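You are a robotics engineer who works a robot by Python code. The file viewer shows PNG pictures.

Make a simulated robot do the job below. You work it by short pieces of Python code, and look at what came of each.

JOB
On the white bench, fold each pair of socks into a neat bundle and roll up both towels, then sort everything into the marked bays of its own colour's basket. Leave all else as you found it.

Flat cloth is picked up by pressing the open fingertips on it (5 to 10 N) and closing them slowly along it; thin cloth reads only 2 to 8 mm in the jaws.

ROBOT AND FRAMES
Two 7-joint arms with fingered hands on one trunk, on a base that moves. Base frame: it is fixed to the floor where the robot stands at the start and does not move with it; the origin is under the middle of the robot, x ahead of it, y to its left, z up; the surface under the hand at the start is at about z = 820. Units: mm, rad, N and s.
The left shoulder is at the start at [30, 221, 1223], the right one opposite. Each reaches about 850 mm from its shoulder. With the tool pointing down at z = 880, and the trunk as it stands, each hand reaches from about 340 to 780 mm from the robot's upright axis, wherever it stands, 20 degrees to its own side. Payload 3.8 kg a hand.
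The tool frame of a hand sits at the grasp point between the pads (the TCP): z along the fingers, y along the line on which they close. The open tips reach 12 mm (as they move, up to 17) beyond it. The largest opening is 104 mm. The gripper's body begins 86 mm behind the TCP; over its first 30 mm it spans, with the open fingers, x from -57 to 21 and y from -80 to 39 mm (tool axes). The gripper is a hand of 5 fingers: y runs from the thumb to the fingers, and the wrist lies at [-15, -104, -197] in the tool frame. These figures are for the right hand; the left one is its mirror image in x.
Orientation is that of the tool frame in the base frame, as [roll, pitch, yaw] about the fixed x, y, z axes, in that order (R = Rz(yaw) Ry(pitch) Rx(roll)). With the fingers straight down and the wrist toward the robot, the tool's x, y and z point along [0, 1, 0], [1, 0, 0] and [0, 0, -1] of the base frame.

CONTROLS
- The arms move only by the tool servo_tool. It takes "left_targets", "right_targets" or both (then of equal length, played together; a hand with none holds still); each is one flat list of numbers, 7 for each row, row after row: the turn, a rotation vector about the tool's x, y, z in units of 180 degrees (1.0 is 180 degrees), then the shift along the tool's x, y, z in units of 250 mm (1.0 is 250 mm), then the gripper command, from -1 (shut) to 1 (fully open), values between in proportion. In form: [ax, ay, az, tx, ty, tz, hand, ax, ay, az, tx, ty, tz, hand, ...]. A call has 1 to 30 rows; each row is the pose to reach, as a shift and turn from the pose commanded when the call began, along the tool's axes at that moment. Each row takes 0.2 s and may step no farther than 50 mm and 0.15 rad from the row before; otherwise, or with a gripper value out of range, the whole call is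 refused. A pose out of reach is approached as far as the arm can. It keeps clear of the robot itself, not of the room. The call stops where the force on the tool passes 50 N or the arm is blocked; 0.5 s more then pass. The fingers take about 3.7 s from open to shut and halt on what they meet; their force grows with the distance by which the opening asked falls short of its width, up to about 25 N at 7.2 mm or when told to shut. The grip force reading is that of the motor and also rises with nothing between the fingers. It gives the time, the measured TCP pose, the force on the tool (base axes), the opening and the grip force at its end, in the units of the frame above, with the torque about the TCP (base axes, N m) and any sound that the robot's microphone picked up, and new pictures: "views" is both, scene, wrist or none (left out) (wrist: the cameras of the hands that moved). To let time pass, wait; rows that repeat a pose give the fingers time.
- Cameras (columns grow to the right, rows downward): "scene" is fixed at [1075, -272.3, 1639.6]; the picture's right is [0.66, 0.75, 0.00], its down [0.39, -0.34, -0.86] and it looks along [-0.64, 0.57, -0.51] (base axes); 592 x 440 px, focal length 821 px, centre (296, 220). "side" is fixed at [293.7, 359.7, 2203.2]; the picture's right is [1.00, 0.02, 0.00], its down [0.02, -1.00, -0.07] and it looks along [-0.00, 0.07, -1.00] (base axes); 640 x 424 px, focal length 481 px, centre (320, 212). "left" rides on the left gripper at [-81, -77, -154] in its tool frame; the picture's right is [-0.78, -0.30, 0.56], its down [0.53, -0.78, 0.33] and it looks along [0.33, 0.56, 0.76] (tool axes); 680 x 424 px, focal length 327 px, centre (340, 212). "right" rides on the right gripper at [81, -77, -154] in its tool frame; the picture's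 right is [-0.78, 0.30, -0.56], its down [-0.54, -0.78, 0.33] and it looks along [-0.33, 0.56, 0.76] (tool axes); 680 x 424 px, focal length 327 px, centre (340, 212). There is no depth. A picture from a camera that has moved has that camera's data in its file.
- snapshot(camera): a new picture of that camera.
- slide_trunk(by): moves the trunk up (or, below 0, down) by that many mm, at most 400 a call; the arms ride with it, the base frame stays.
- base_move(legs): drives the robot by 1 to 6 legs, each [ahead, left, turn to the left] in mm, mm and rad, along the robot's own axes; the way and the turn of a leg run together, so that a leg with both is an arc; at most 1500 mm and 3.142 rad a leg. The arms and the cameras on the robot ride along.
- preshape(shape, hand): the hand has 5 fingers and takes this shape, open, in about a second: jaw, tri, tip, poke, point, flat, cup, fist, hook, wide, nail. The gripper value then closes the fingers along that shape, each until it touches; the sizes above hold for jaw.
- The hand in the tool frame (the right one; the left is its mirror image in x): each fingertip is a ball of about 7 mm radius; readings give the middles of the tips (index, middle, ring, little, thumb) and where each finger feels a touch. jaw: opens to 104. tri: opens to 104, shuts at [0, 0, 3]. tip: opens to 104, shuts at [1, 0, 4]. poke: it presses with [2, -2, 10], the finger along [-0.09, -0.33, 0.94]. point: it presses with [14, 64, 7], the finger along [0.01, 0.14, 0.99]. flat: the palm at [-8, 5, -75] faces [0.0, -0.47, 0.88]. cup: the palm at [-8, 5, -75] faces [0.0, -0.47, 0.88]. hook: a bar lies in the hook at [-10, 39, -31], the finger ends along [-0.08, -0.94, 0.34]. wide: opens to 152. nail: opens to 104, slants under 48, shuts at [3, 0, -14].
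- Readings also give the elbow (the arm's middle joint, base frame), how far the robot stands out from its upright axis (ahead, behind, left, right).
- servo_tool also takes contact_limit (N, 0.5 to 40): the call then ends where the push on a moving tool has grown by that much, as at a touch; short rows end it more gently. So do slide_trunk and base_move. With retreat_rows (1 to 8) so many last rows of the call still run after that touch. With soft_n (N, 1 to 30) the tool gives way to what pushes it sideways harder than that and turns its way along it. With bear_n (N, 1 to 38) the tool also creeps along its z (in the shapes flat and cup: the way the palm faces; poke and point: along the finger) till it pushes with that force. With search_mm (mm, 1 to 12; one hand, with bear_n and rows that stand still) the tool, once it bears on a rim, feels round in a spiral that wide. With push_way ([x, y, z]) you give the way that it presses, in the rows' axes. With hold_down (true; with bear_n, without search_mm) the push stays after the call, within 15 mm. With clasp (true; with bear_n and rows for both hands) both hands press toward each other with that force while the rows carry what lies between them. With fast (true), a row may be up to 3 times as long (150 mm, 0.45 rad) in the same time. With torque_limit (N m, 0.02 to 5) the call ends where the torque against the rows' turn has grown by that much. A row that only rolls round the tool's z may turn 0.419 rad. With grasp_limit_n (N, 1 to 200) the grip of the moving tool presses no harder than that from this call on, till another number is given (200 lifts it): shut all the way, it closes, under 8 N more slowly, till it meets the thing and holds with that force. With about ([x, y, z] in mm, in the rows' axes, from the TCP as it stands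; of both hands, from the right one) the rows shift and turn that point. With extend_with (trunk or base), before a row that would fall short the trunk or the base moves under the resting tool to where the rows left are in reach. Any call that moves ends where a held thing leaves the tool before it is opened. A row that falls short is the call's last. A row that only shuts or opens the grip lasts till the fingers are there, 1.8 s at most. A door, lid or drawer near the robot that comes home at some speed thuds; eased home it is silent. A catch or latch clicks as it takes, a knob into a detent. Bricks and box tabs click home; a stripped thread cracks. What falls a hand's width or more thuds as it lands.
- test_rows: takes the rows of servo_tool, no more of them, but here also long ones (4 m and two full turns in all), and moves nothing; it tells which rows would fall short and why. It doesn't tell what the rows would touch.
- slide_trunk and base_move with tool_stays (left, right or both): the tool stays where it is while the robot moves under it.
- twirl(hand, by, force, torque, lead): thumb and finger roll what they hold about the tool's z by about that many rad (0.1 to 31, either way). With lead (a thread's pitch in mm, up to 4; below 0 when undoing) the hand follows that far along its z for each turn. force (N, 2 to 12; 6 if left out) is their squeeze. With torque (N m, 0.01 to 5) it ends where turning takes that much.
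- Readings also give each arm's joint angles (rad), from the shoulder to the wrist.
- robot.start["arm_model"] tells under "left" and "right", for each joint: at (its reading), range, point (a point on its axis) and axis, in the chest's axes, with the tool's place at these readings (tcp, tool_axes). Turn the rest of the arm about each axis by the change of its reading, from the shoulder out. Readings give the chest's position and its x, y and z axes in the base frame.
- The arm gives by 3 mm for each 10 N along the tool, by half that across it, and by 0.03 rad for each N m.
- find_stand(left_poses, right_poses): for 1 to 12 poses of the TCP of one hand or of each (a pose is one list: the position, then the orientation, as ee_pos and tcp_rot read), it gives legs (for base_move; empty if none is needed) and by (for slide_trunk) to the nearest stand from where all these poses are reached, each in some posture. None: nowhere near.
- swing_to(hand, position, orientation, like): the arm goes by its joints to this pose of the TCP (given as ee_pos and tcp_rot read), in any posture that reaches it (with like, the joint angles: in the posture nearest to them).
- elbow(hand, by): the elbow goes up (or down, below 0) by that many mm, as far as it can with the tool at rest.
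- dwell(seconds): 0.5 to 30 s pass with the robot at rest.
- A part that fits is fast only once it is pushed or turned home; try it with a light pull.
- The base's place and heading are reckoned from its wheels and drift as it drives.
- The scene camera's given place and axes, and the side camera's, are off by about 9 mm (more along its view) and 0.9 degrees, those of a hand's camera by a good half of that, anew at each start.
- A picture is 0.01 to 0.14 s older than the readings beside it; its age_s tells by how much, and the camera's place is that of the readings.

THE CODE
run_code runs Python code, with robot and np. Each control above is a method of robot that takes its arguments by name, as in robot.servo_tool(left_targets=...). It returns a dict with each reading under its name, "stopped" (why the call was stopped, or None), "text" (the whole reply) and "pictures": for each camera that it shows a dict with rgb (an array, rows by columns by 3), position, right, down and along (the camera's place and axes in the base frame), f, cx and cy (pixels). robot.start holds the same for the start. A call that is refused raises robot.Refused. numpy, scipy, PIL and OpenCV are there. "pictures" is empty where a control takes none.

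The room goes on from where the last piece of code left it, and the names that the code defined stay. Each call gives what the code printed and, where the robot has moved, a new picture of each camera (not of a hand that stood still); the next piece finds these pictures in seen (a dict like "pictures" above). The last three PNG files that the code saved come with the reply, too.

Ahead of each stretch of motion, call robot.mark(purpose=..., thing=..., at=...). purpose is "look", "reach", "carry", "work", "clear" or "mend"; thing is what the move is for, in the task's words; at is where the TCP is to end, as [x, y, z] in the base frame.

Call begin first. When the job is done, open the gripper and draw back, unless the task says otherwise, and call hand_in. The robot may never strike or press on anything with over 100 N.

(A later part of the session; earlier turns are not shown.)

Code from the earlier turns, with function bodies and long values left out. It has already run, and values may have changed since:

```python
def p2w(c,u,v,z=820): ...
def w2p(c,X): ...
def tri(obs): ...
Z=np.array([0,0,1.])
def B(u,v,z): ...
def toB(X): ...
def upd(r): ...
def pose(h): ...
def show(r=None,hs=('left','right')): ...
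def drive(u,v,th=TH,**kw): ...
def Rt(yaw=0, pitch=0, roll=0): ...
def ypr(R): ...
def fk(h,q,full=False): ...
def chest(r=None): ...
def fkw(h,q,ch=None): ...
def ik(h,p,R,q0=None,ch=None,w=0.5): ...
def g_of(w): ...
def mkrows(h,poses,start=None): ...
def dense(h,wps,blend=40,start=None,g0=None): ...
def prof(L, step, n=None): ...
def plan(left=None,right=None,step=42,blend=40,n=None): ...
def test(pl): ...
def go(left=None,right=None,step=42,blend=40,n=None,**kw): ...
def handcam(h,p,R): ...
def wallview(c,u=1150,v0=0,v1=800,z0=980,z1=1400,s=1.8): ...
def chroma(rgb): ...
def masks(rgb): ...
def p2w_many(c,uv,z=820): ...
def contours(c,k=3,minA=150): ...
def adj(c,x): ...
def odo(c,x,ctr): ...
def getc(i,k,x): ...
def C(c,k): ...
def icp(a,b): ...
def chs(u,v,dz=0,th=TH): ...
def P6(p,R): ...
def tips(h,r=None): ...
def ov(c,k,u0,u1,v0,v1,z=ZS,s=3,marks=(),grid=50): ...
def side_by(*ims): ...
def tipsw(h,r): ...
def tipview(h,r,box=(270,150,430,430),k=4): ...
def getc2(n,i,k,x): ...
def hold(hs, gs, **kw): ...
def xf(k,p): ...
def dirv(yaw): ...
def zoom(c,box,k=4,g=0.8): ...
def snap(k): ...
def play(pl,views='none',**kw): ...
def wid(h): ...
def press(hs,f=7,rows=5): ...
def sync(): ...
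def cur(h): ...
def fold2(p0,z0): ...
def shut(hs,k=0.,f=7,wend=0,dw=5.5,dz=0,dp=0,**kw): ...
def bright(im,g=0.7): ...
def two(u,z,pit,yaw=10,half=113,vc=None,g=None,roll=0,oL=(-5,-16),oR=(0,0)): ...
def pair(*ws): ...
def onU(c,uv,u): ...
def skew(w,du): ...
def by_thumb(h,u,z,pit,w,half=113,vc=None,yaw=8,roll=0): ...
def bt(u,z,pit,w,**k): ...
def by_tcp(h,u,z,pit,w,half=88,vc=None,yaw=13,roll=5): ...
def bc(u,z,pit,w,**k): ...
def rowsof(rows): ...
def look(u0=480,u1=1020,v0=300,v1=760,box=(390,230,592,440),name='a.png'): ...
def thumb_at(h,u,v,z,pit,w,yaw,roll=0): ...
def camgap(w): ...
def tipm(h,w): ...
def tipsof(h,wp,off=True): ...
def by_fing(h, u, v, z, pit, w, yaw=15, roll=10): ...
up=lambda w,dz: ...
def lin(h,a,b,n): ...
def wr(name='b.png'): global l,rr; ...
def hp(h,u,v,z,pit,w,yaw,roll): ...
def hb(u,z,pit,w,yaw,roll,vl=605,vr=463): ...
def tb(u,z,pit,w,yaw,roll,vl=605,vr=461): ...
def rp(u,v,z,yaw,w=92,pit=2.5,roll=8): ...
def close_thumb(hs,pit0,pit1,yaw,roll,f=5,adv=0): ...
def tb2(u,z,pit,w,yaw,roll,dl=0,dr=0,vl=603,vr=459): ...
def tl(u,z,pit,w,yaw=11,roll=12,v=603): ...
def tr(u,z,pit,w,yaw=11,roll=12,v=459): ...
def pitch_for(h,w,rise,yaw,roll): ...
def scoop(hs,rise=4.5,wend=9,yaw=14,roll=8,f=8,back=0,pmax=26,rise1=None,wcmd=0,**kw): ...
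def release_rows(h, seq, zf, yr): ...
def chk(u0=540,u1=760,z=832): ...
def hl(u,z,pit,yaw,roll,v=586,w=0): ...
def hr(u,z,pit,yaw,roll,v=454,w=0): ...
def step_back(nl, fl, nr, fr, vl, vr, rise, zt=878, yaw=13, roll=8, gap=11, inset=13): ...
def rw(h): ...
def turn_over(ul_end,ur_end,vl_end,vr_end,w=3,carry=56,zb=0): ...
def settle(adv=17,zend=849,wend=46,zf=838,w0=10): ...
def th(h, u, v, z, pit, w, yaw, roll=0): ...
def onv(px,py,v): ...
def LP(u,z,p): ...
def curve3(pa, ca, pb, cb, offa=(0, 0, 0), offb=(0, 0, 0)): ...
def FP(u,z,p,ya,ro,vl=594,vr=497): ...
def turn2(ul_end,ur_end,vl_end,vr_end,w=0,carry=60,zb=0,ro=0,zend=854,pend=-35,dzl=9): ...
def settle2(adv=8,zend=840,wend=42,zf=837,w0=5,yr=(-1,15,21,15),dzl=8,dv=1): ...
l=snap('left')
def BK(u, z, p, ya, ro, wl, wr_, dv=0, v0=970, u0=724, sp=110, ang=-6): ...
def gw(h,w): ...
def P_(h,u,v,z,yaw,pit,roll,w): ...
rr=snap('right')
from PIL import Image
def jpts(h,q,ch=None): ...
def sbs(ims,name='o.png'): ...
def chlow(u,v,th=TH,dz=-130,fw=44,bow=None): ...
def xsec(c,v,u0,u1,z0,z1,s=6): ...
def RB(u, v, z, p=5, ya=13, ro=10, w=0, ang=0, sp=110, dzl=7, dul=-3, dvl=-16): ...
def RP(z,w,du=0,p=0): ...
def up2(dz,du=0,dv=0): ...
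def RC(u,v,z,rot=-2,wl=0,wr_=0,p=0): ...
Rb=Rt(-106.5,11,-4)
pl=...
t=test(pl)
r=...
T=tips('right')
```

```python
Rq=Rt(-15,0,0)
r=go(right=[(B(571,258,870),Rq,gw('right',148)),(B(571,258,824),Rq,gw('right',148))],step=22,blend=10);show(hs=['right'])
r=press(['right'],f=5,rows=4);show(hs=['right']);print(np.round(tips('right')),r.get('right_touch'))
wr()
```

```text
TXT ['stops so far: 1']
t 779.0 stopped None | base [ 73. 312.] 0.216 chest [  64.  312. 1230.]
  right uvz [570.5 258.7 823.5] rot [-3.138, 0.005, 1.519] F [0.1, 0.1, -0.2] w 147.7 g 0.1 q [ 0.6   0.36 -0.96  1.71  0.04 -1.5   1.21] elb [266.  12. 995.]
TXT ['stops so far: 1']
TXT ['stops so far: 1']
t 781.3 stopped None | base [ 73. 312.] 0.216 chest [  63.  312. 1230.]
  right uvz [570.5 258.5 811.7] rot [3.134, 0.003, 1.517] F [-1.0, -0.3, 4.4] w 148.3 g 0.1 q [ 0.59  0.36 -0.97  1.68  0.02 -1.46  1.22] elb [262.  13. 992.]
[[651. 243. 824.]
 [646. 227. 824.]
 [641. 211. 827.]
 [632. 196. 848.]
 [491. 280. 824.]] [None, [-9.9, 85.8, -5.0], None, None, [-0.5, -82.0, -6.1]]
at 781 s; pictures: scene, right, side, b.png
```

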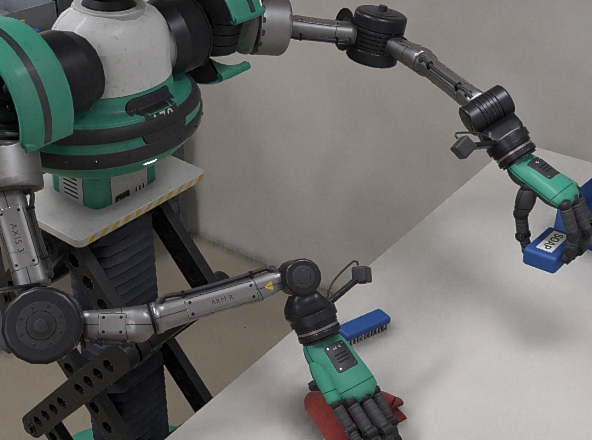

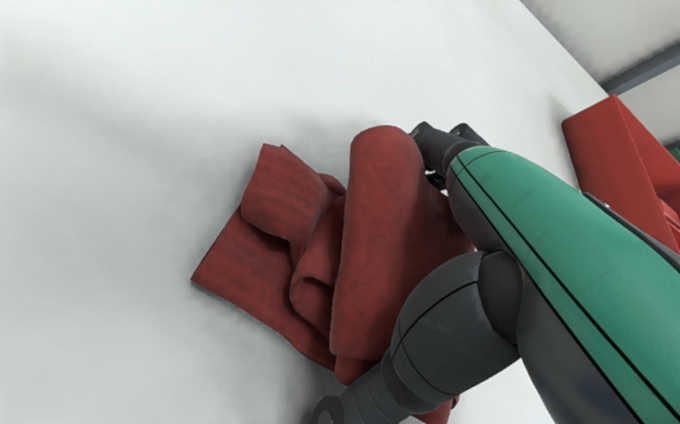

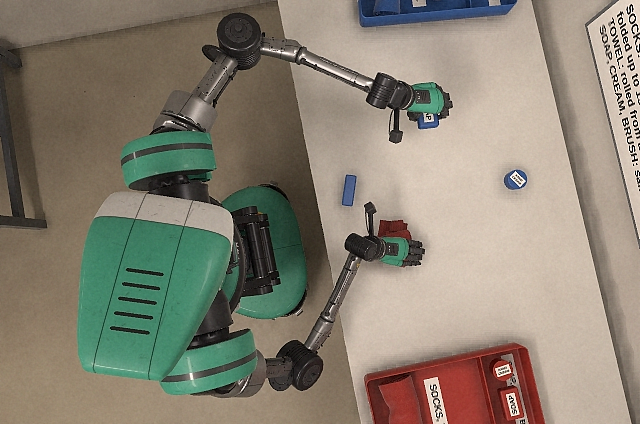

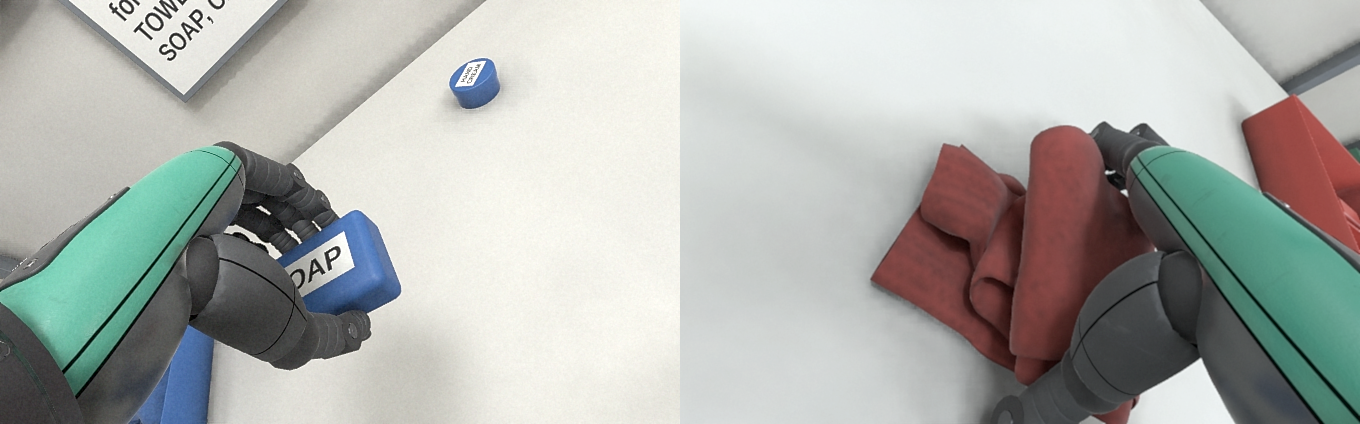

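```python
ws=list(np.arange(142,22,-7.))
p,R=cur('right')
pl={'right':[(p+Z*np.interp(w,[80,105,130,148],[15,12,6.5,0]),R,gw('right',w)) for w in ws]}
r=play(pl,bear_n=5,grasp_limit_n=12);show(hs=['right'])
print(r.get('right_touch'),r['right_fingertips'])
wr()
```

```text
TXT ['stops so far: 1']
t 785.5 stopped None | base [ 73. 312.] 0.216 chest [  63.  312. 1230.]
  right uvz [570.6 258.8 829.2] rot [-3.141, 0.0, 1.517] F [-1.0, 0.2, 11.5] w 96.8 g 12.2 q [ 0.6   0.36 -0.95  1.72  0.04 -1.51  1.2 ] elb [266.  12. 995.]
[[5.8, 49.6, 12.2], [-9.7, 58.5, 11.0], None, None, [0.8, -46.0, 12.0]] [[6.2, 48.8, 6.1], [-11.0, 55.3, 3.7], [-27.7, 52.2, -0.2], [-41.7, 50.0, -14.9], [0.1, -45.6, 4.8]]
at 786 s; pictures: scene, right, side, b.png
```

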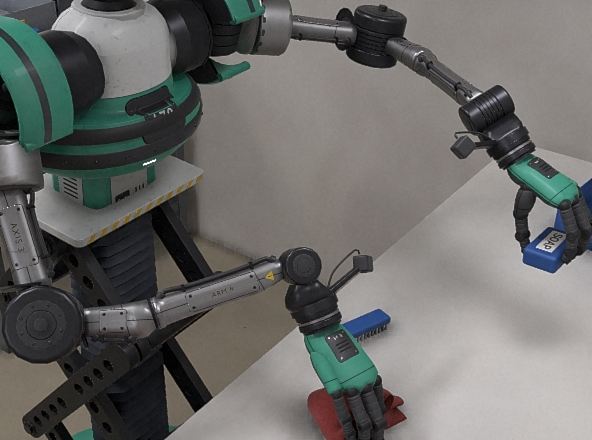

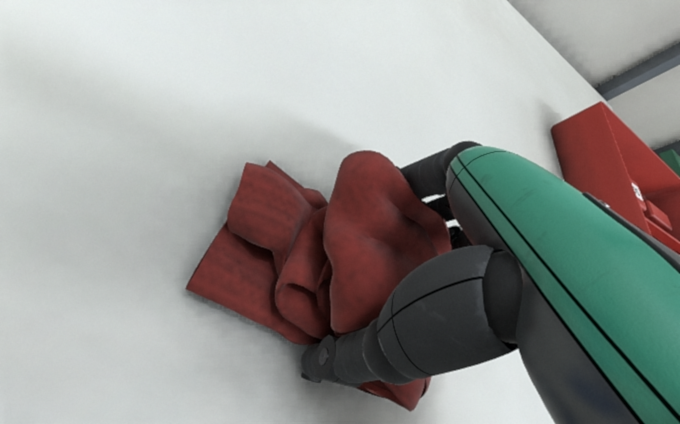

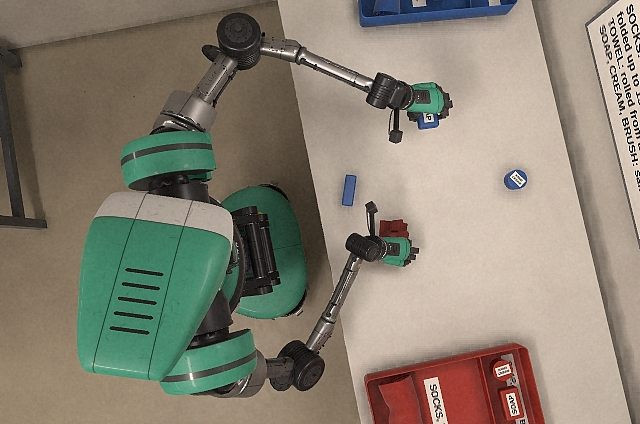

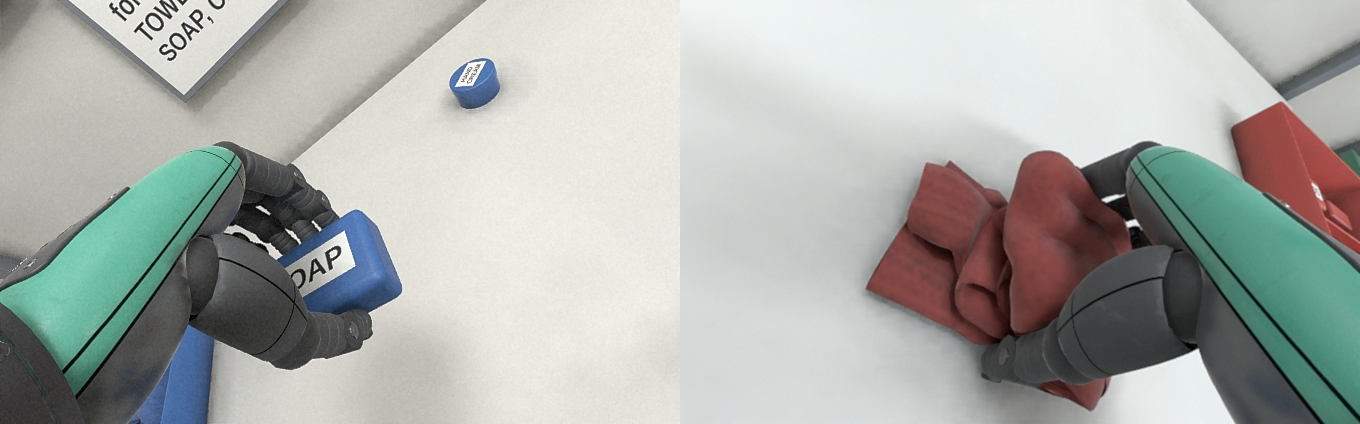

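```python
ws=list(np.arange(92,22,-7.))
p,R=cur('right')
pl={'right':[(p+Z*np.interp(w,[70,92],[3,2]),R,gw('right',w)) for w in ws]}
r=play(pl,bear_n=5,grasp_limit_n=25);show(hs=['right'])
print(r.get('right_touch'),r['right_fingertips'])
wr()
```

```text
TXT ['stops so far: 1']
t 791.1 stopped None | base [ 73. 312.] 0.216 chest [  64.  312. 1230.]
  right uvz [570.5 257.7 828.5] rot [3.141, 0.003, 1.517] F [0.8, -0.2, 3.4] w 21.6 g 5.5 q [ 0.6   0.36 -0.95  1.72  0.04 -1.51  1.2 ] elb [266.  12. 995.]
[[10.5, 14.6, 10.8], [-6.9, 14.7, 10.6], None, None, None] [[5.9, 15.1, 3.2], [-11.0, 17.8, 3.1], [-28.3, 16.3, 1.7], [-43.3, 18.3, -11.3], [0.8, -8.2, -0.8]]
at 792 s; pictures: scene, right, side, b.png
```

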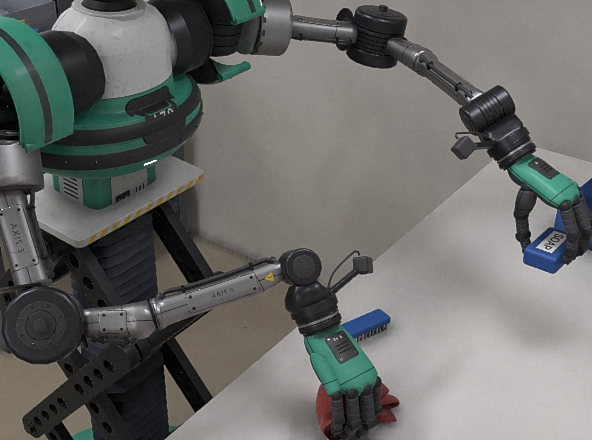

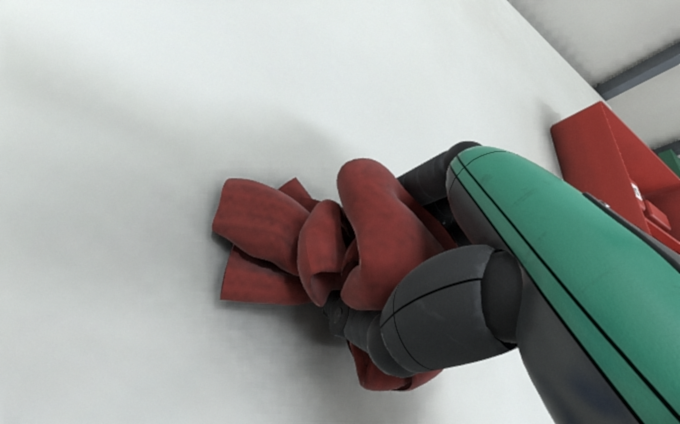

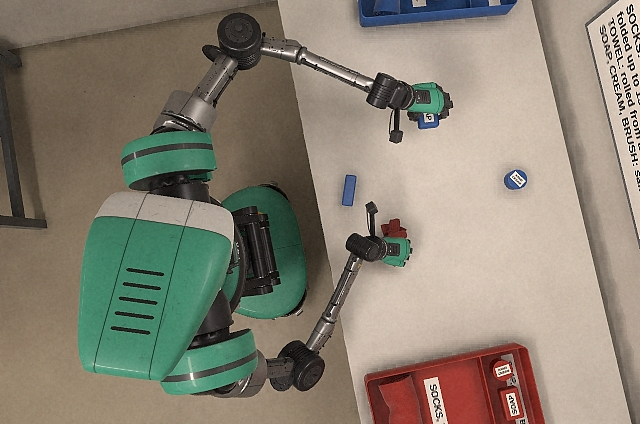

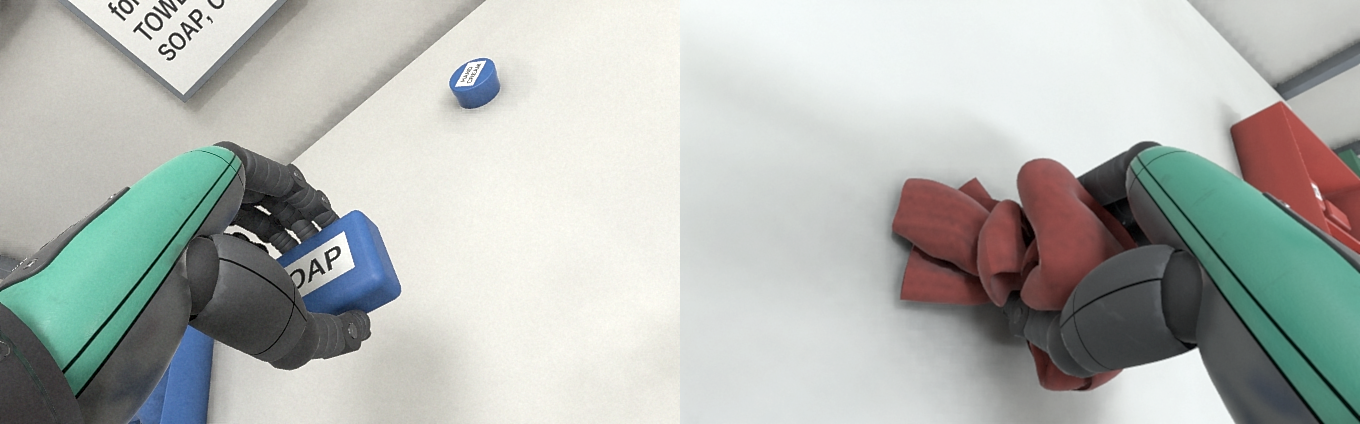

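```python
r=hold(['right'],[gw('right',15),-1,-1],bear_n=4,grasp_limit_n=12);show(hs=['right'])
robot.mark(purpose='carry',thing='red sock bundle',at=B(648,-215,836).tolist())
sync()
r=go(right=[(B(571,256,900),Rq,-1)],step=18);show(hs=['right'])
wr()
s=snap('scene');Image.fromarray(s['rgb'][300:440,280:440]).resize((160*6,140*6),Image.LANCZOS).save('z.png')
```

```text
TXT ['stops so far: 1']
t 792.8 stopped None | base [ 73. 312.] 0.216 chest [  64.  312. 1230.]
  right uvz [570.8 258.1 828.7] rot [3.141, 0.003, 1.517] F [1.1, 0.7, 3.5] w 15.4 g 11.7 q [ 0.6   0.36 -0.95  1.72  0.04 -1.51  1.2 ] elb [266.  12. 995.]
TXT ['stops so far: 1']
t 794.3 stopped None | base [ 73. 312.] 0.216 chest [  64.  312. 1230.]
  right uvz [570.5 255.6 898.1] rot [-3.14, 0.003, 1.517] F [0.1, 0.2, -0.3] w 12.9 g 12.3 q [ 0.66  0.36 -0.88  1.85  0.1  -1.68  1.13] elb [ 282.   12. 1006.]
at 795 s; pictures: scene, right, side, b.png, z.png
```

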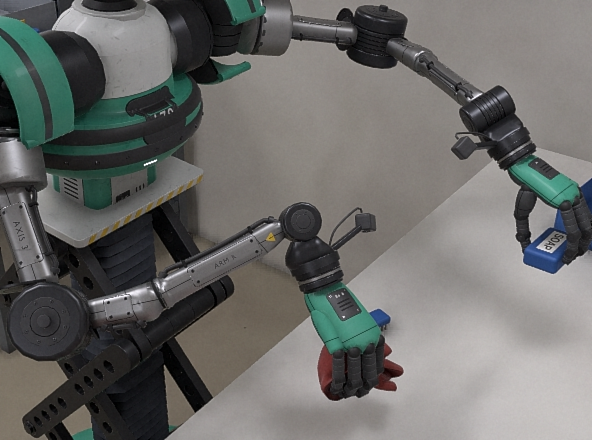

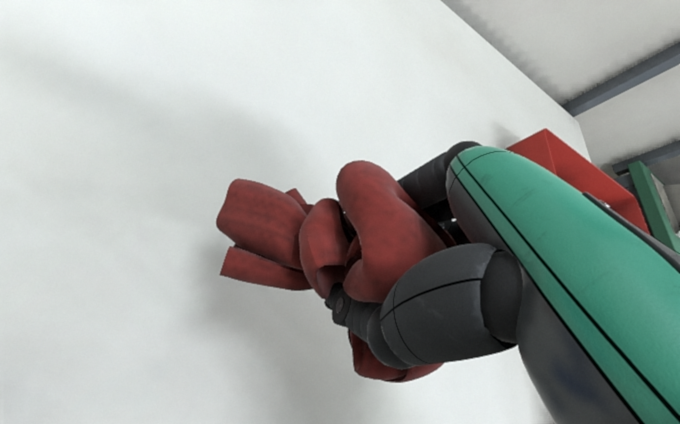

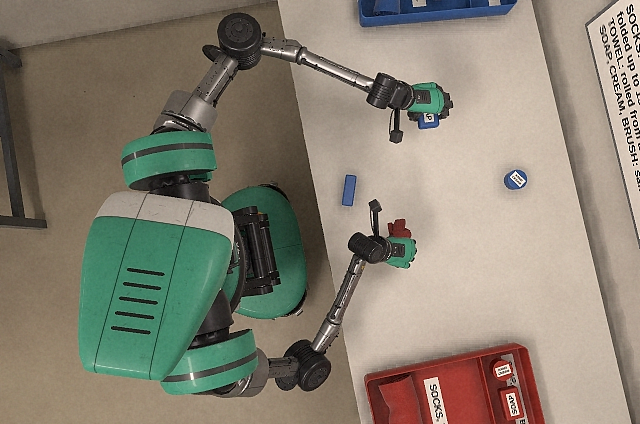

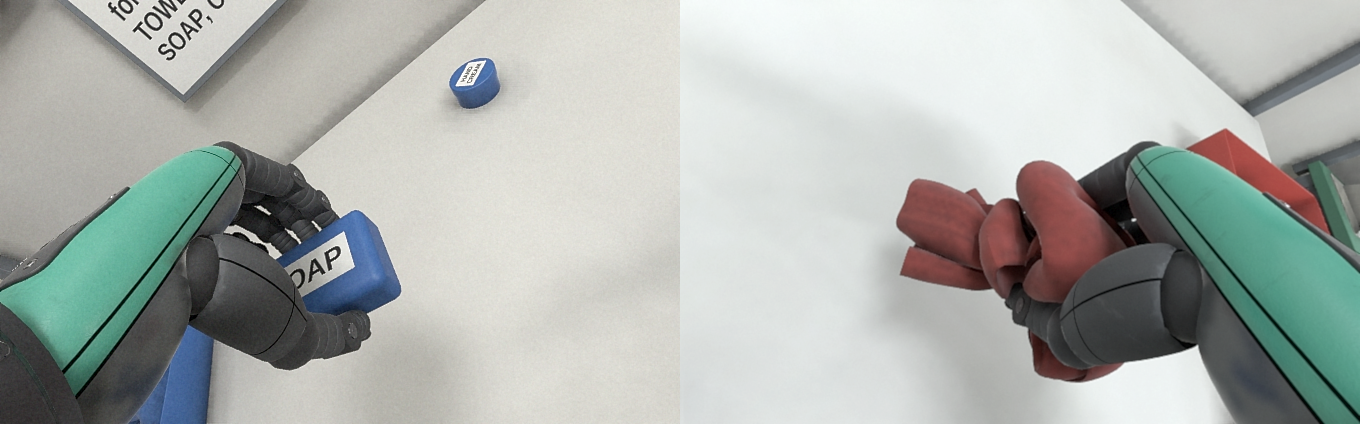

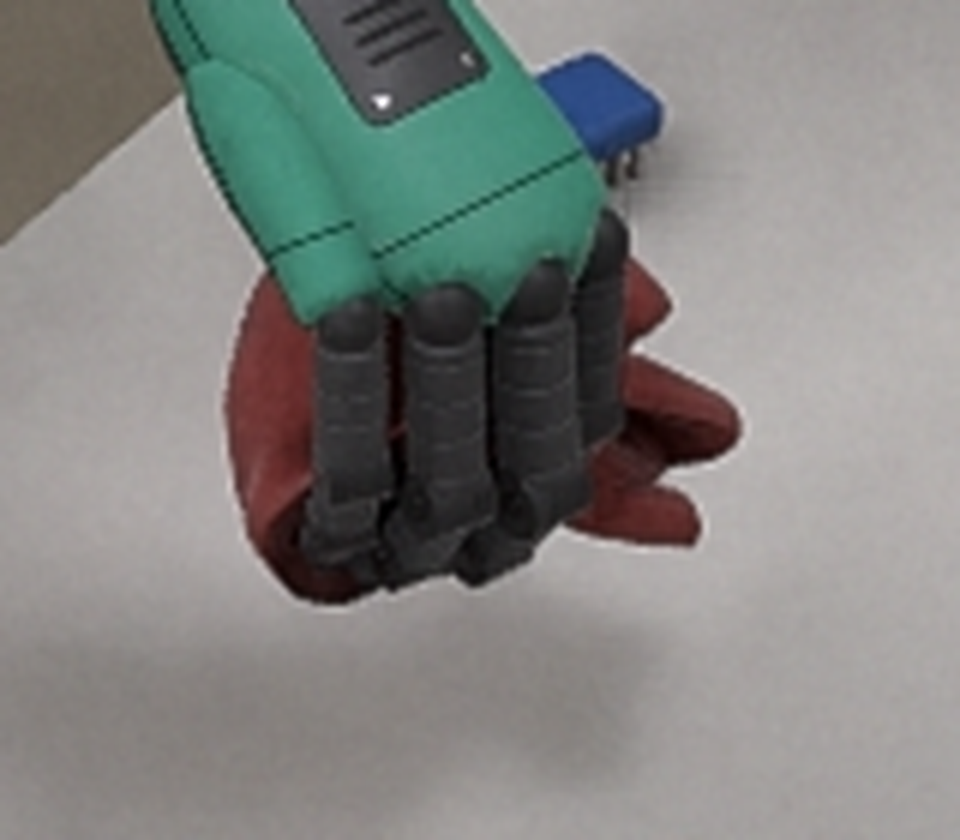

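```python
Rq2=Rt(-12,0,0)
pl=plan(right=[(B(585,200,962),Rq,-1),(B(640,-130,962),Rq2,-1),(B(648,-225,940),Rq2,-1),(B(648,-225,880),Rq2,-1)],step=36,blend=30)
t=test(pl)
if 'every row' in t['text']:
    r=play(pl);show(hs=['right'])
wr();T=tips('right');print(np.round(T))
ov(rr,'right',480,800,-380,-60,z=824,s=3,grid=20,marks=[t[:2] for t in T]).save('o.png')
```

```text
TEST 18 rows: every row is in reach
right fingertips at the last pose, as now bent (base frame): [[694.0, -78.0, 874.0], [695.0, -95.0, 874.0], [692.0, -112.0, 878.0], [694.0, -127.0, 889.0], [673.0, -83.0, 877.0]]
TXT ['stops so far: 1']
t 798.9 stopped None | base [ 73. 312.] 0.216 chest [  65.  312. 1230.]
  right uvz [ 649.6 -224.3  877.1] rot [-3.14, 0.0, 1.574] F [-0.2, 0.0, -0.5] w 12.4 g 11.9 q [ 0.59  0.91 -0.27  1.12  0.91 -0.96  0.02] elb [ 226. -133. 1082.]
[[ 663. -221.  873.]
 [ 660. -238.  874.]
 [ 653. -254.  877.]
 [ 652. -269.  889.]
 [ 641. -221.  876.]]
at 799 s; pictures: scene, right, side, b.png, o.png
```

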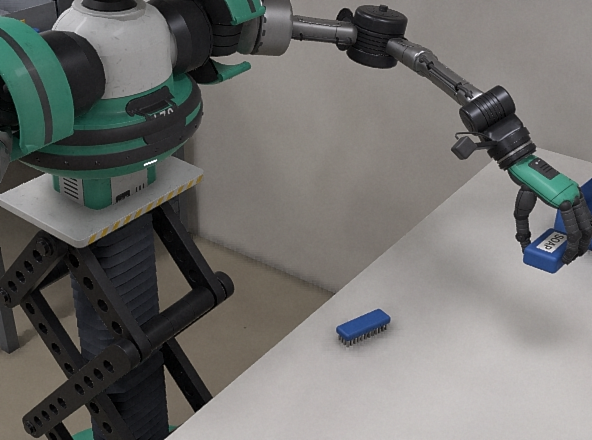

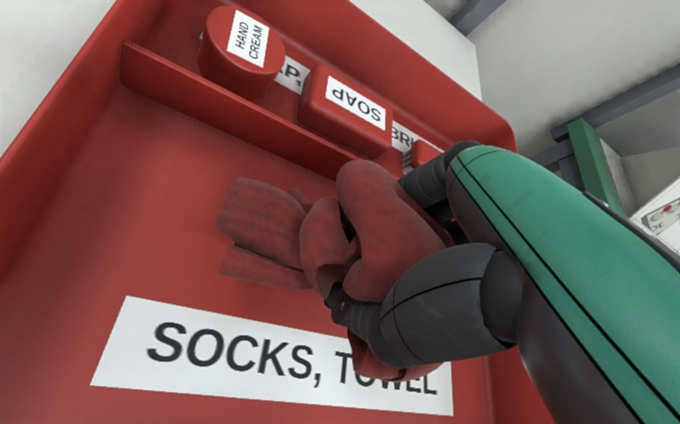

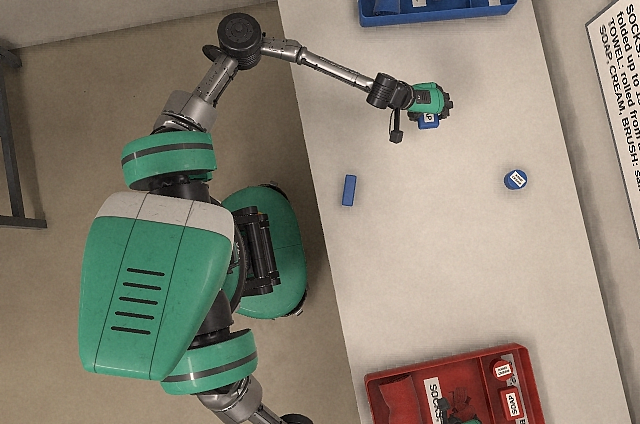

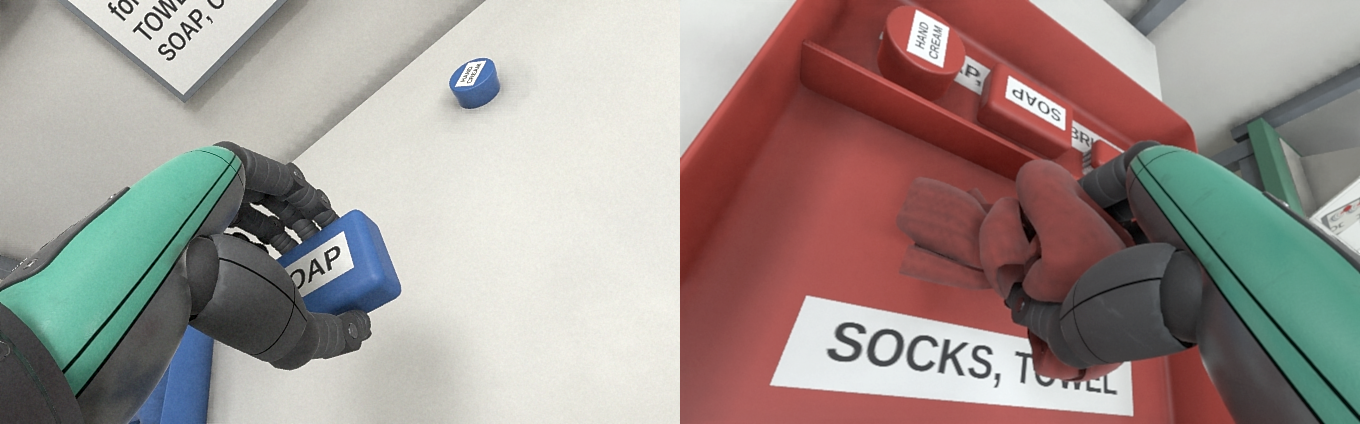

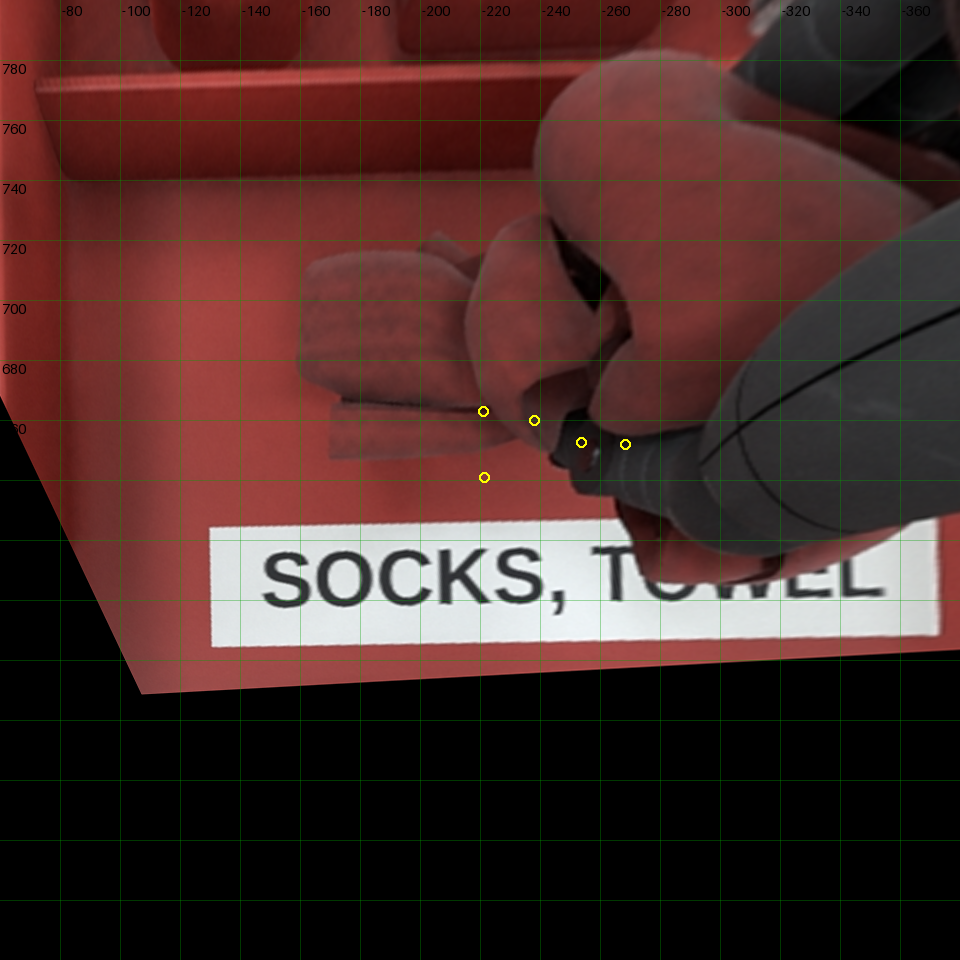

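```python
r=go(right=[(B(650,-225,835),Rq2,-1)],step=12,contact_limit=5);show(hs=['right'])
robot.mark(purpose='clear',thing='red sock bundle',at=B(640,-200,985).tolist())
sync()
r=hold(['right'],[gw('right',w) for w in (22,32,42,52,62,72,82,92,102,112)]);show(hs=['right']);print(r.get('right_touch'))
wr()
```

```text
TXT ['stops so far: 1']
t 801.1 stopped None | base [ 73. 312.] 0.216 chest [  65.  312. 1230.]
  right uvz [ 650.  -224.6  835.6] rot [-3.14, 0.0, 1.574] F [0.2, 0.2, -0.2] w 12.4 g 11.8 q [ 0.58  0.86 -0.29  1.02  0.9  -0.87 -0.03] elb [ 232. -122. 1070.]
TXT ['stops so far: 1']
t 806.6 stopped None | base [ 73. 312.] 0.216 chest [  64.  312. 1230.]
  right uvz [ 649.8 -224.7  835.9] rot [-3.14, 0.0, 1.574] F [0.2, 0.3, 0.0] w 112.7 g 0.1 q [ 0.58  0.86 -0.29  1.02  0.9  -0.87 -0.03] elb [ 232. -122. 1070.]
None
at 807 s; pictures: scene, right, side, b.png
```

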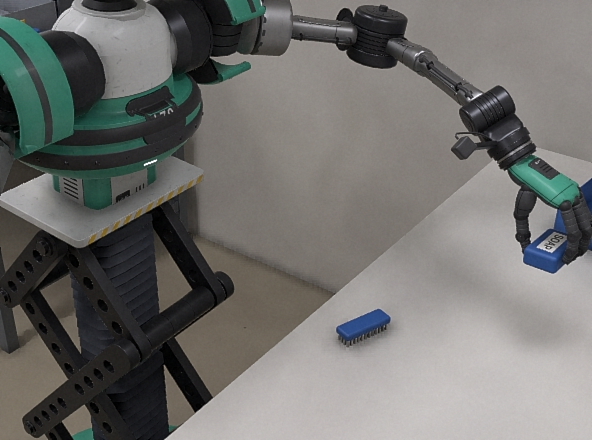

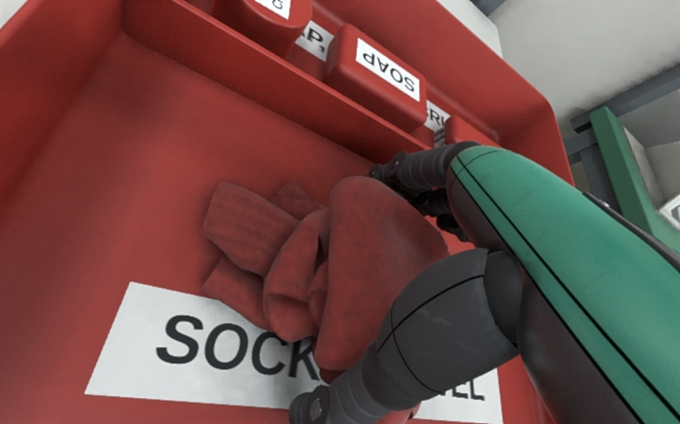

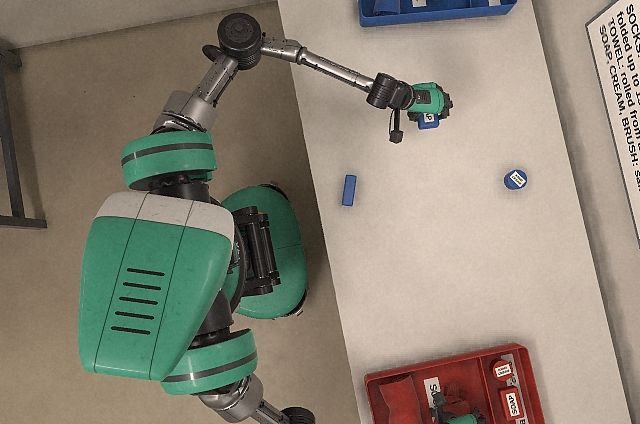

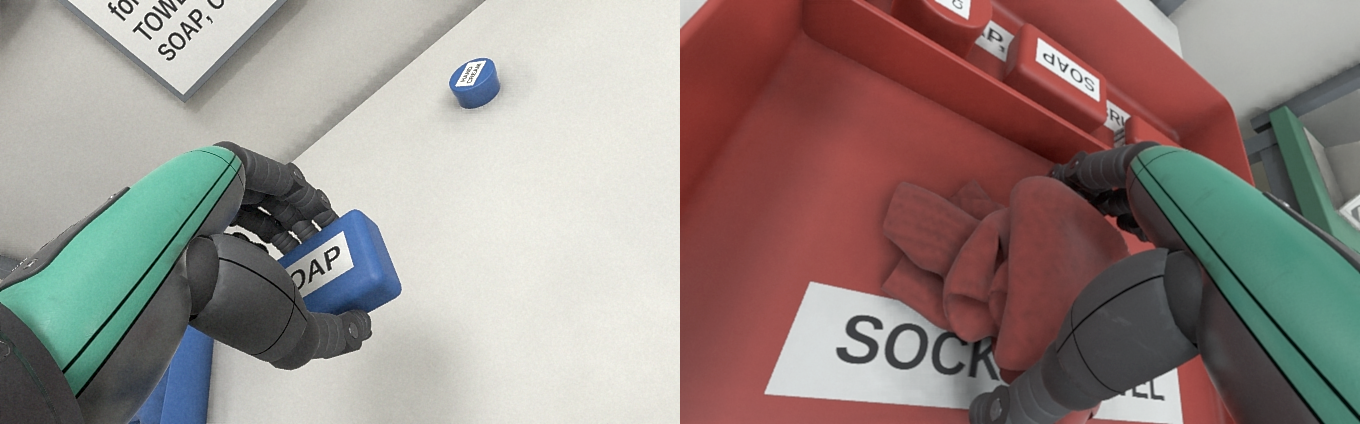

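```python
r=go(right=[(B(650,-225,860),Rq2,gw('right',120)),(B(650,-225,915),Rq2,gw('right',120)),(B(640,-215,985),Rt(-8,0,0),gw('right',100))],step=22,blend=15);show(hs=['right'])
wr();sd=snap('side')
def gam(im,g=0.7): return Image.fromarray(np.clip((np.array(im)/255.)**g*255,0,255).astype(np.uint8))
gam(ov(rr,'right',540,780,-360,-100,z=842,s=4,grid=20)).save('o.png')
gam(Image.fromarray(rr['rgb'][170:424,130:400]).resize((1080,1016),Image.LANCZOS)).save('z.png')
```

```text
TXT ['stops so far: 1']
t 808.7 stopped None | base [ 73. 312.] 0.216 chest [  64.  312. 1231.]
  right uvz [ 639.8 -215.3  984.8] rot [3.14, -0.003, 1.639] F [0.0, -0.2, 0.1] w 97.8 g 0.0 q [ 0.64  1.05 -0.23  1.31  1.01 -1.17  0.04] elb [ 216. -156. 1117.]
at 809 s; pictures: scene, right, side, b.png, o.png, z.png
```

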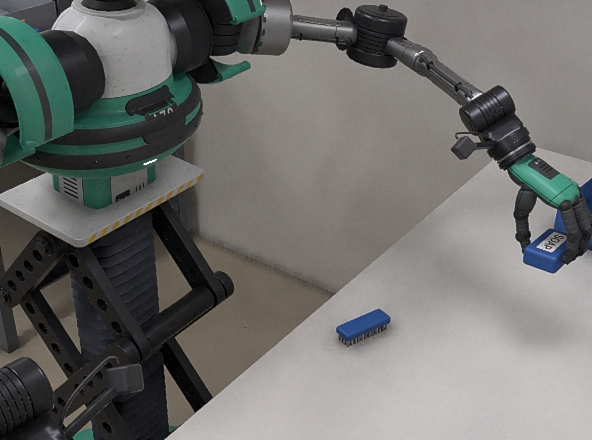

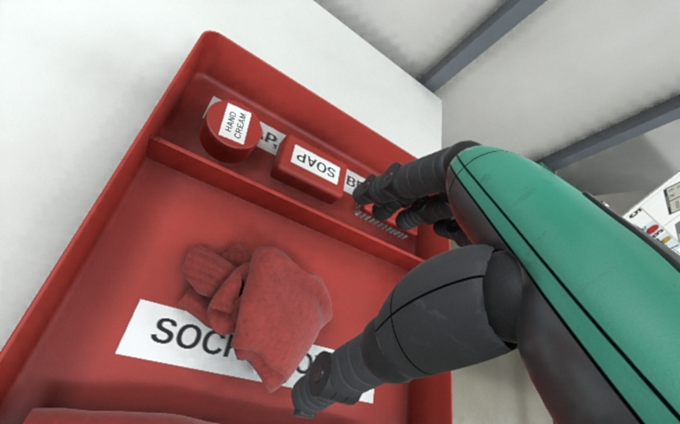

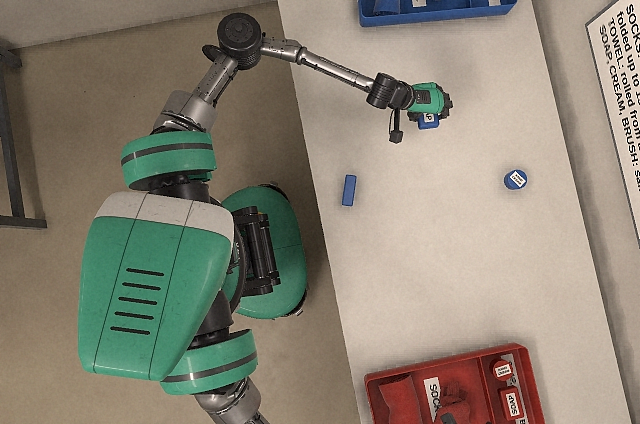

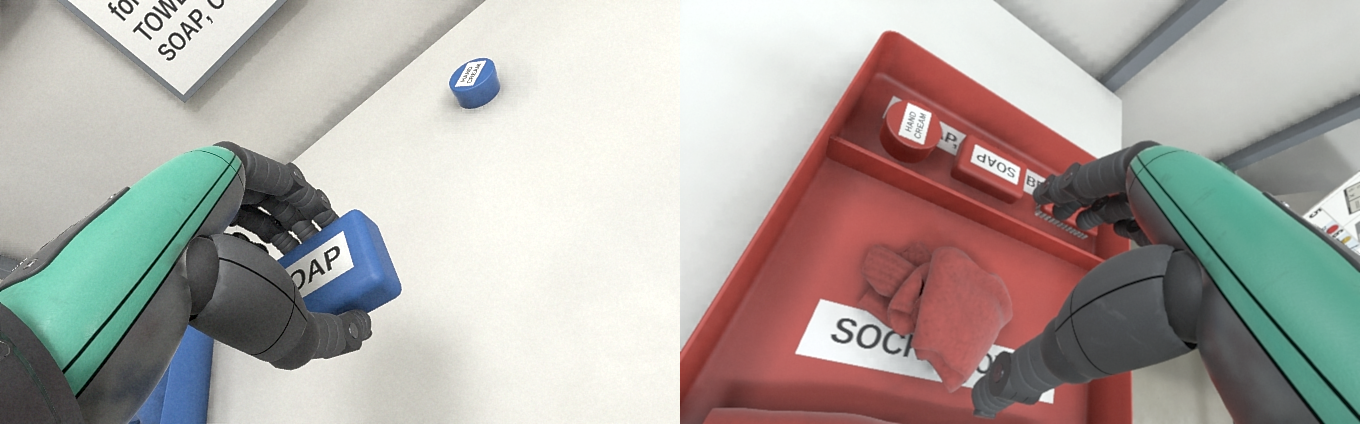

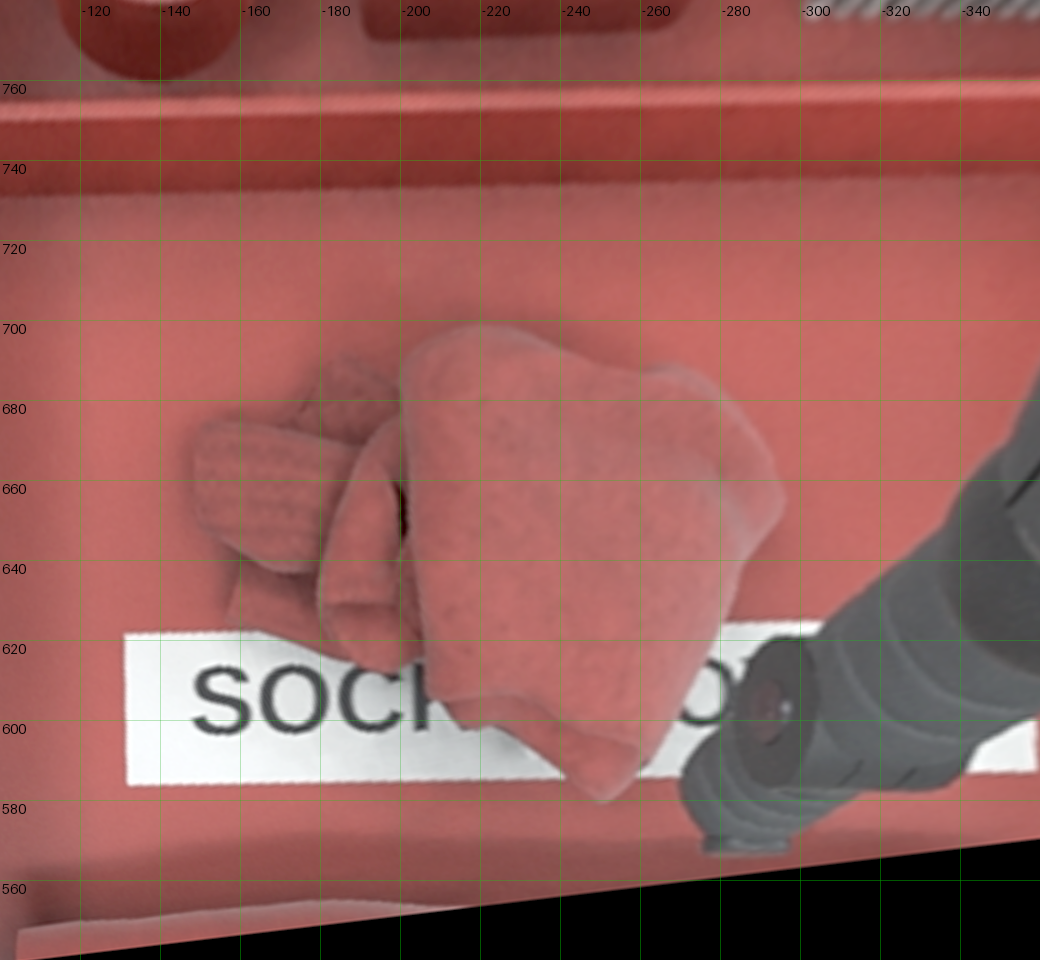

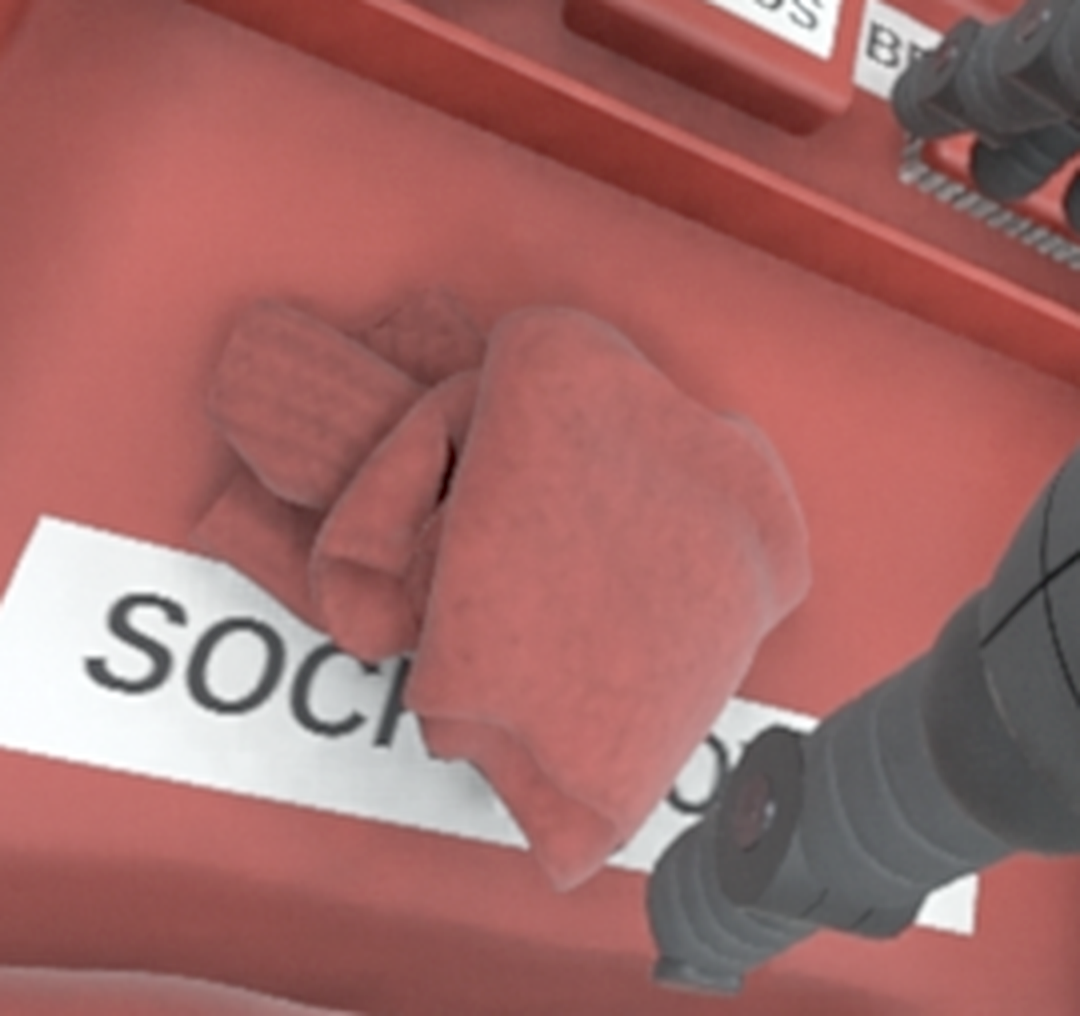

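```python
sd=snap('side')
acc=np.mean([snap('side')['rgb'].astype(float) for _ in range(4)],0);sdm=dict(sd);sdm['rgb']=acc.astype(np.uint8)
def st(im):
    a=np.array(im).astype(float);a=np.clip((a-20)/130,0,1)**0.9*255;return Image.fromarray(a.astype(np.uint8))
sbs([st(ov(sdm,'side',540,780,-360,-100,z=z,s=3,grid=20)) for z in (826,850)])
cr=C(rr,'right');print(np.round(toB(cr['position'])))
for nm,px in [('cuff top',(183,268)),('cuff low',(178,305)),('fold far right',(332,316)),('fold near right',(271,392)),('top fold far',(253,255)),('top fold near',(232,347)),('loop',(208,313))]:
    print(nm,[np.round(toB(p2w(cr,*px,z))[:2]).tolist() for z in (826,840,855,870)])
```

```text
[ 580. -124. 1129.]
cuff top [[657.0, -151.0], [653.0, -150.0], [649.0, -148.0], [646.0, -147.0]]
cuff low [[627.0, -159.0], [625.0, -157.0], [623.0, -155.0], [620.0, -154.0]]
fold far right [[659.0, -305.0], [655.0, -297.0], [651.0, -288.0], [647.0, -279.0]]
fold near right [[580.0, -258.0], [580.0, -252.0], [580.0, -245.0], [580.0, -239.0]]
top fold far [[690.0, -205.0], [685.0, -201.0], [679.0, -197.0], [674.0, -193.0]]
top fold near [[607.0, -213.0], [606.0, -209.0], [604.0, -204.0], [603.0, -200.0]]
loop [[628.0, -184.0], [625.0, -181.0], [623.0, -178.0], [621.0, -175.0]]
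at 809 s; pictures: o.png
```

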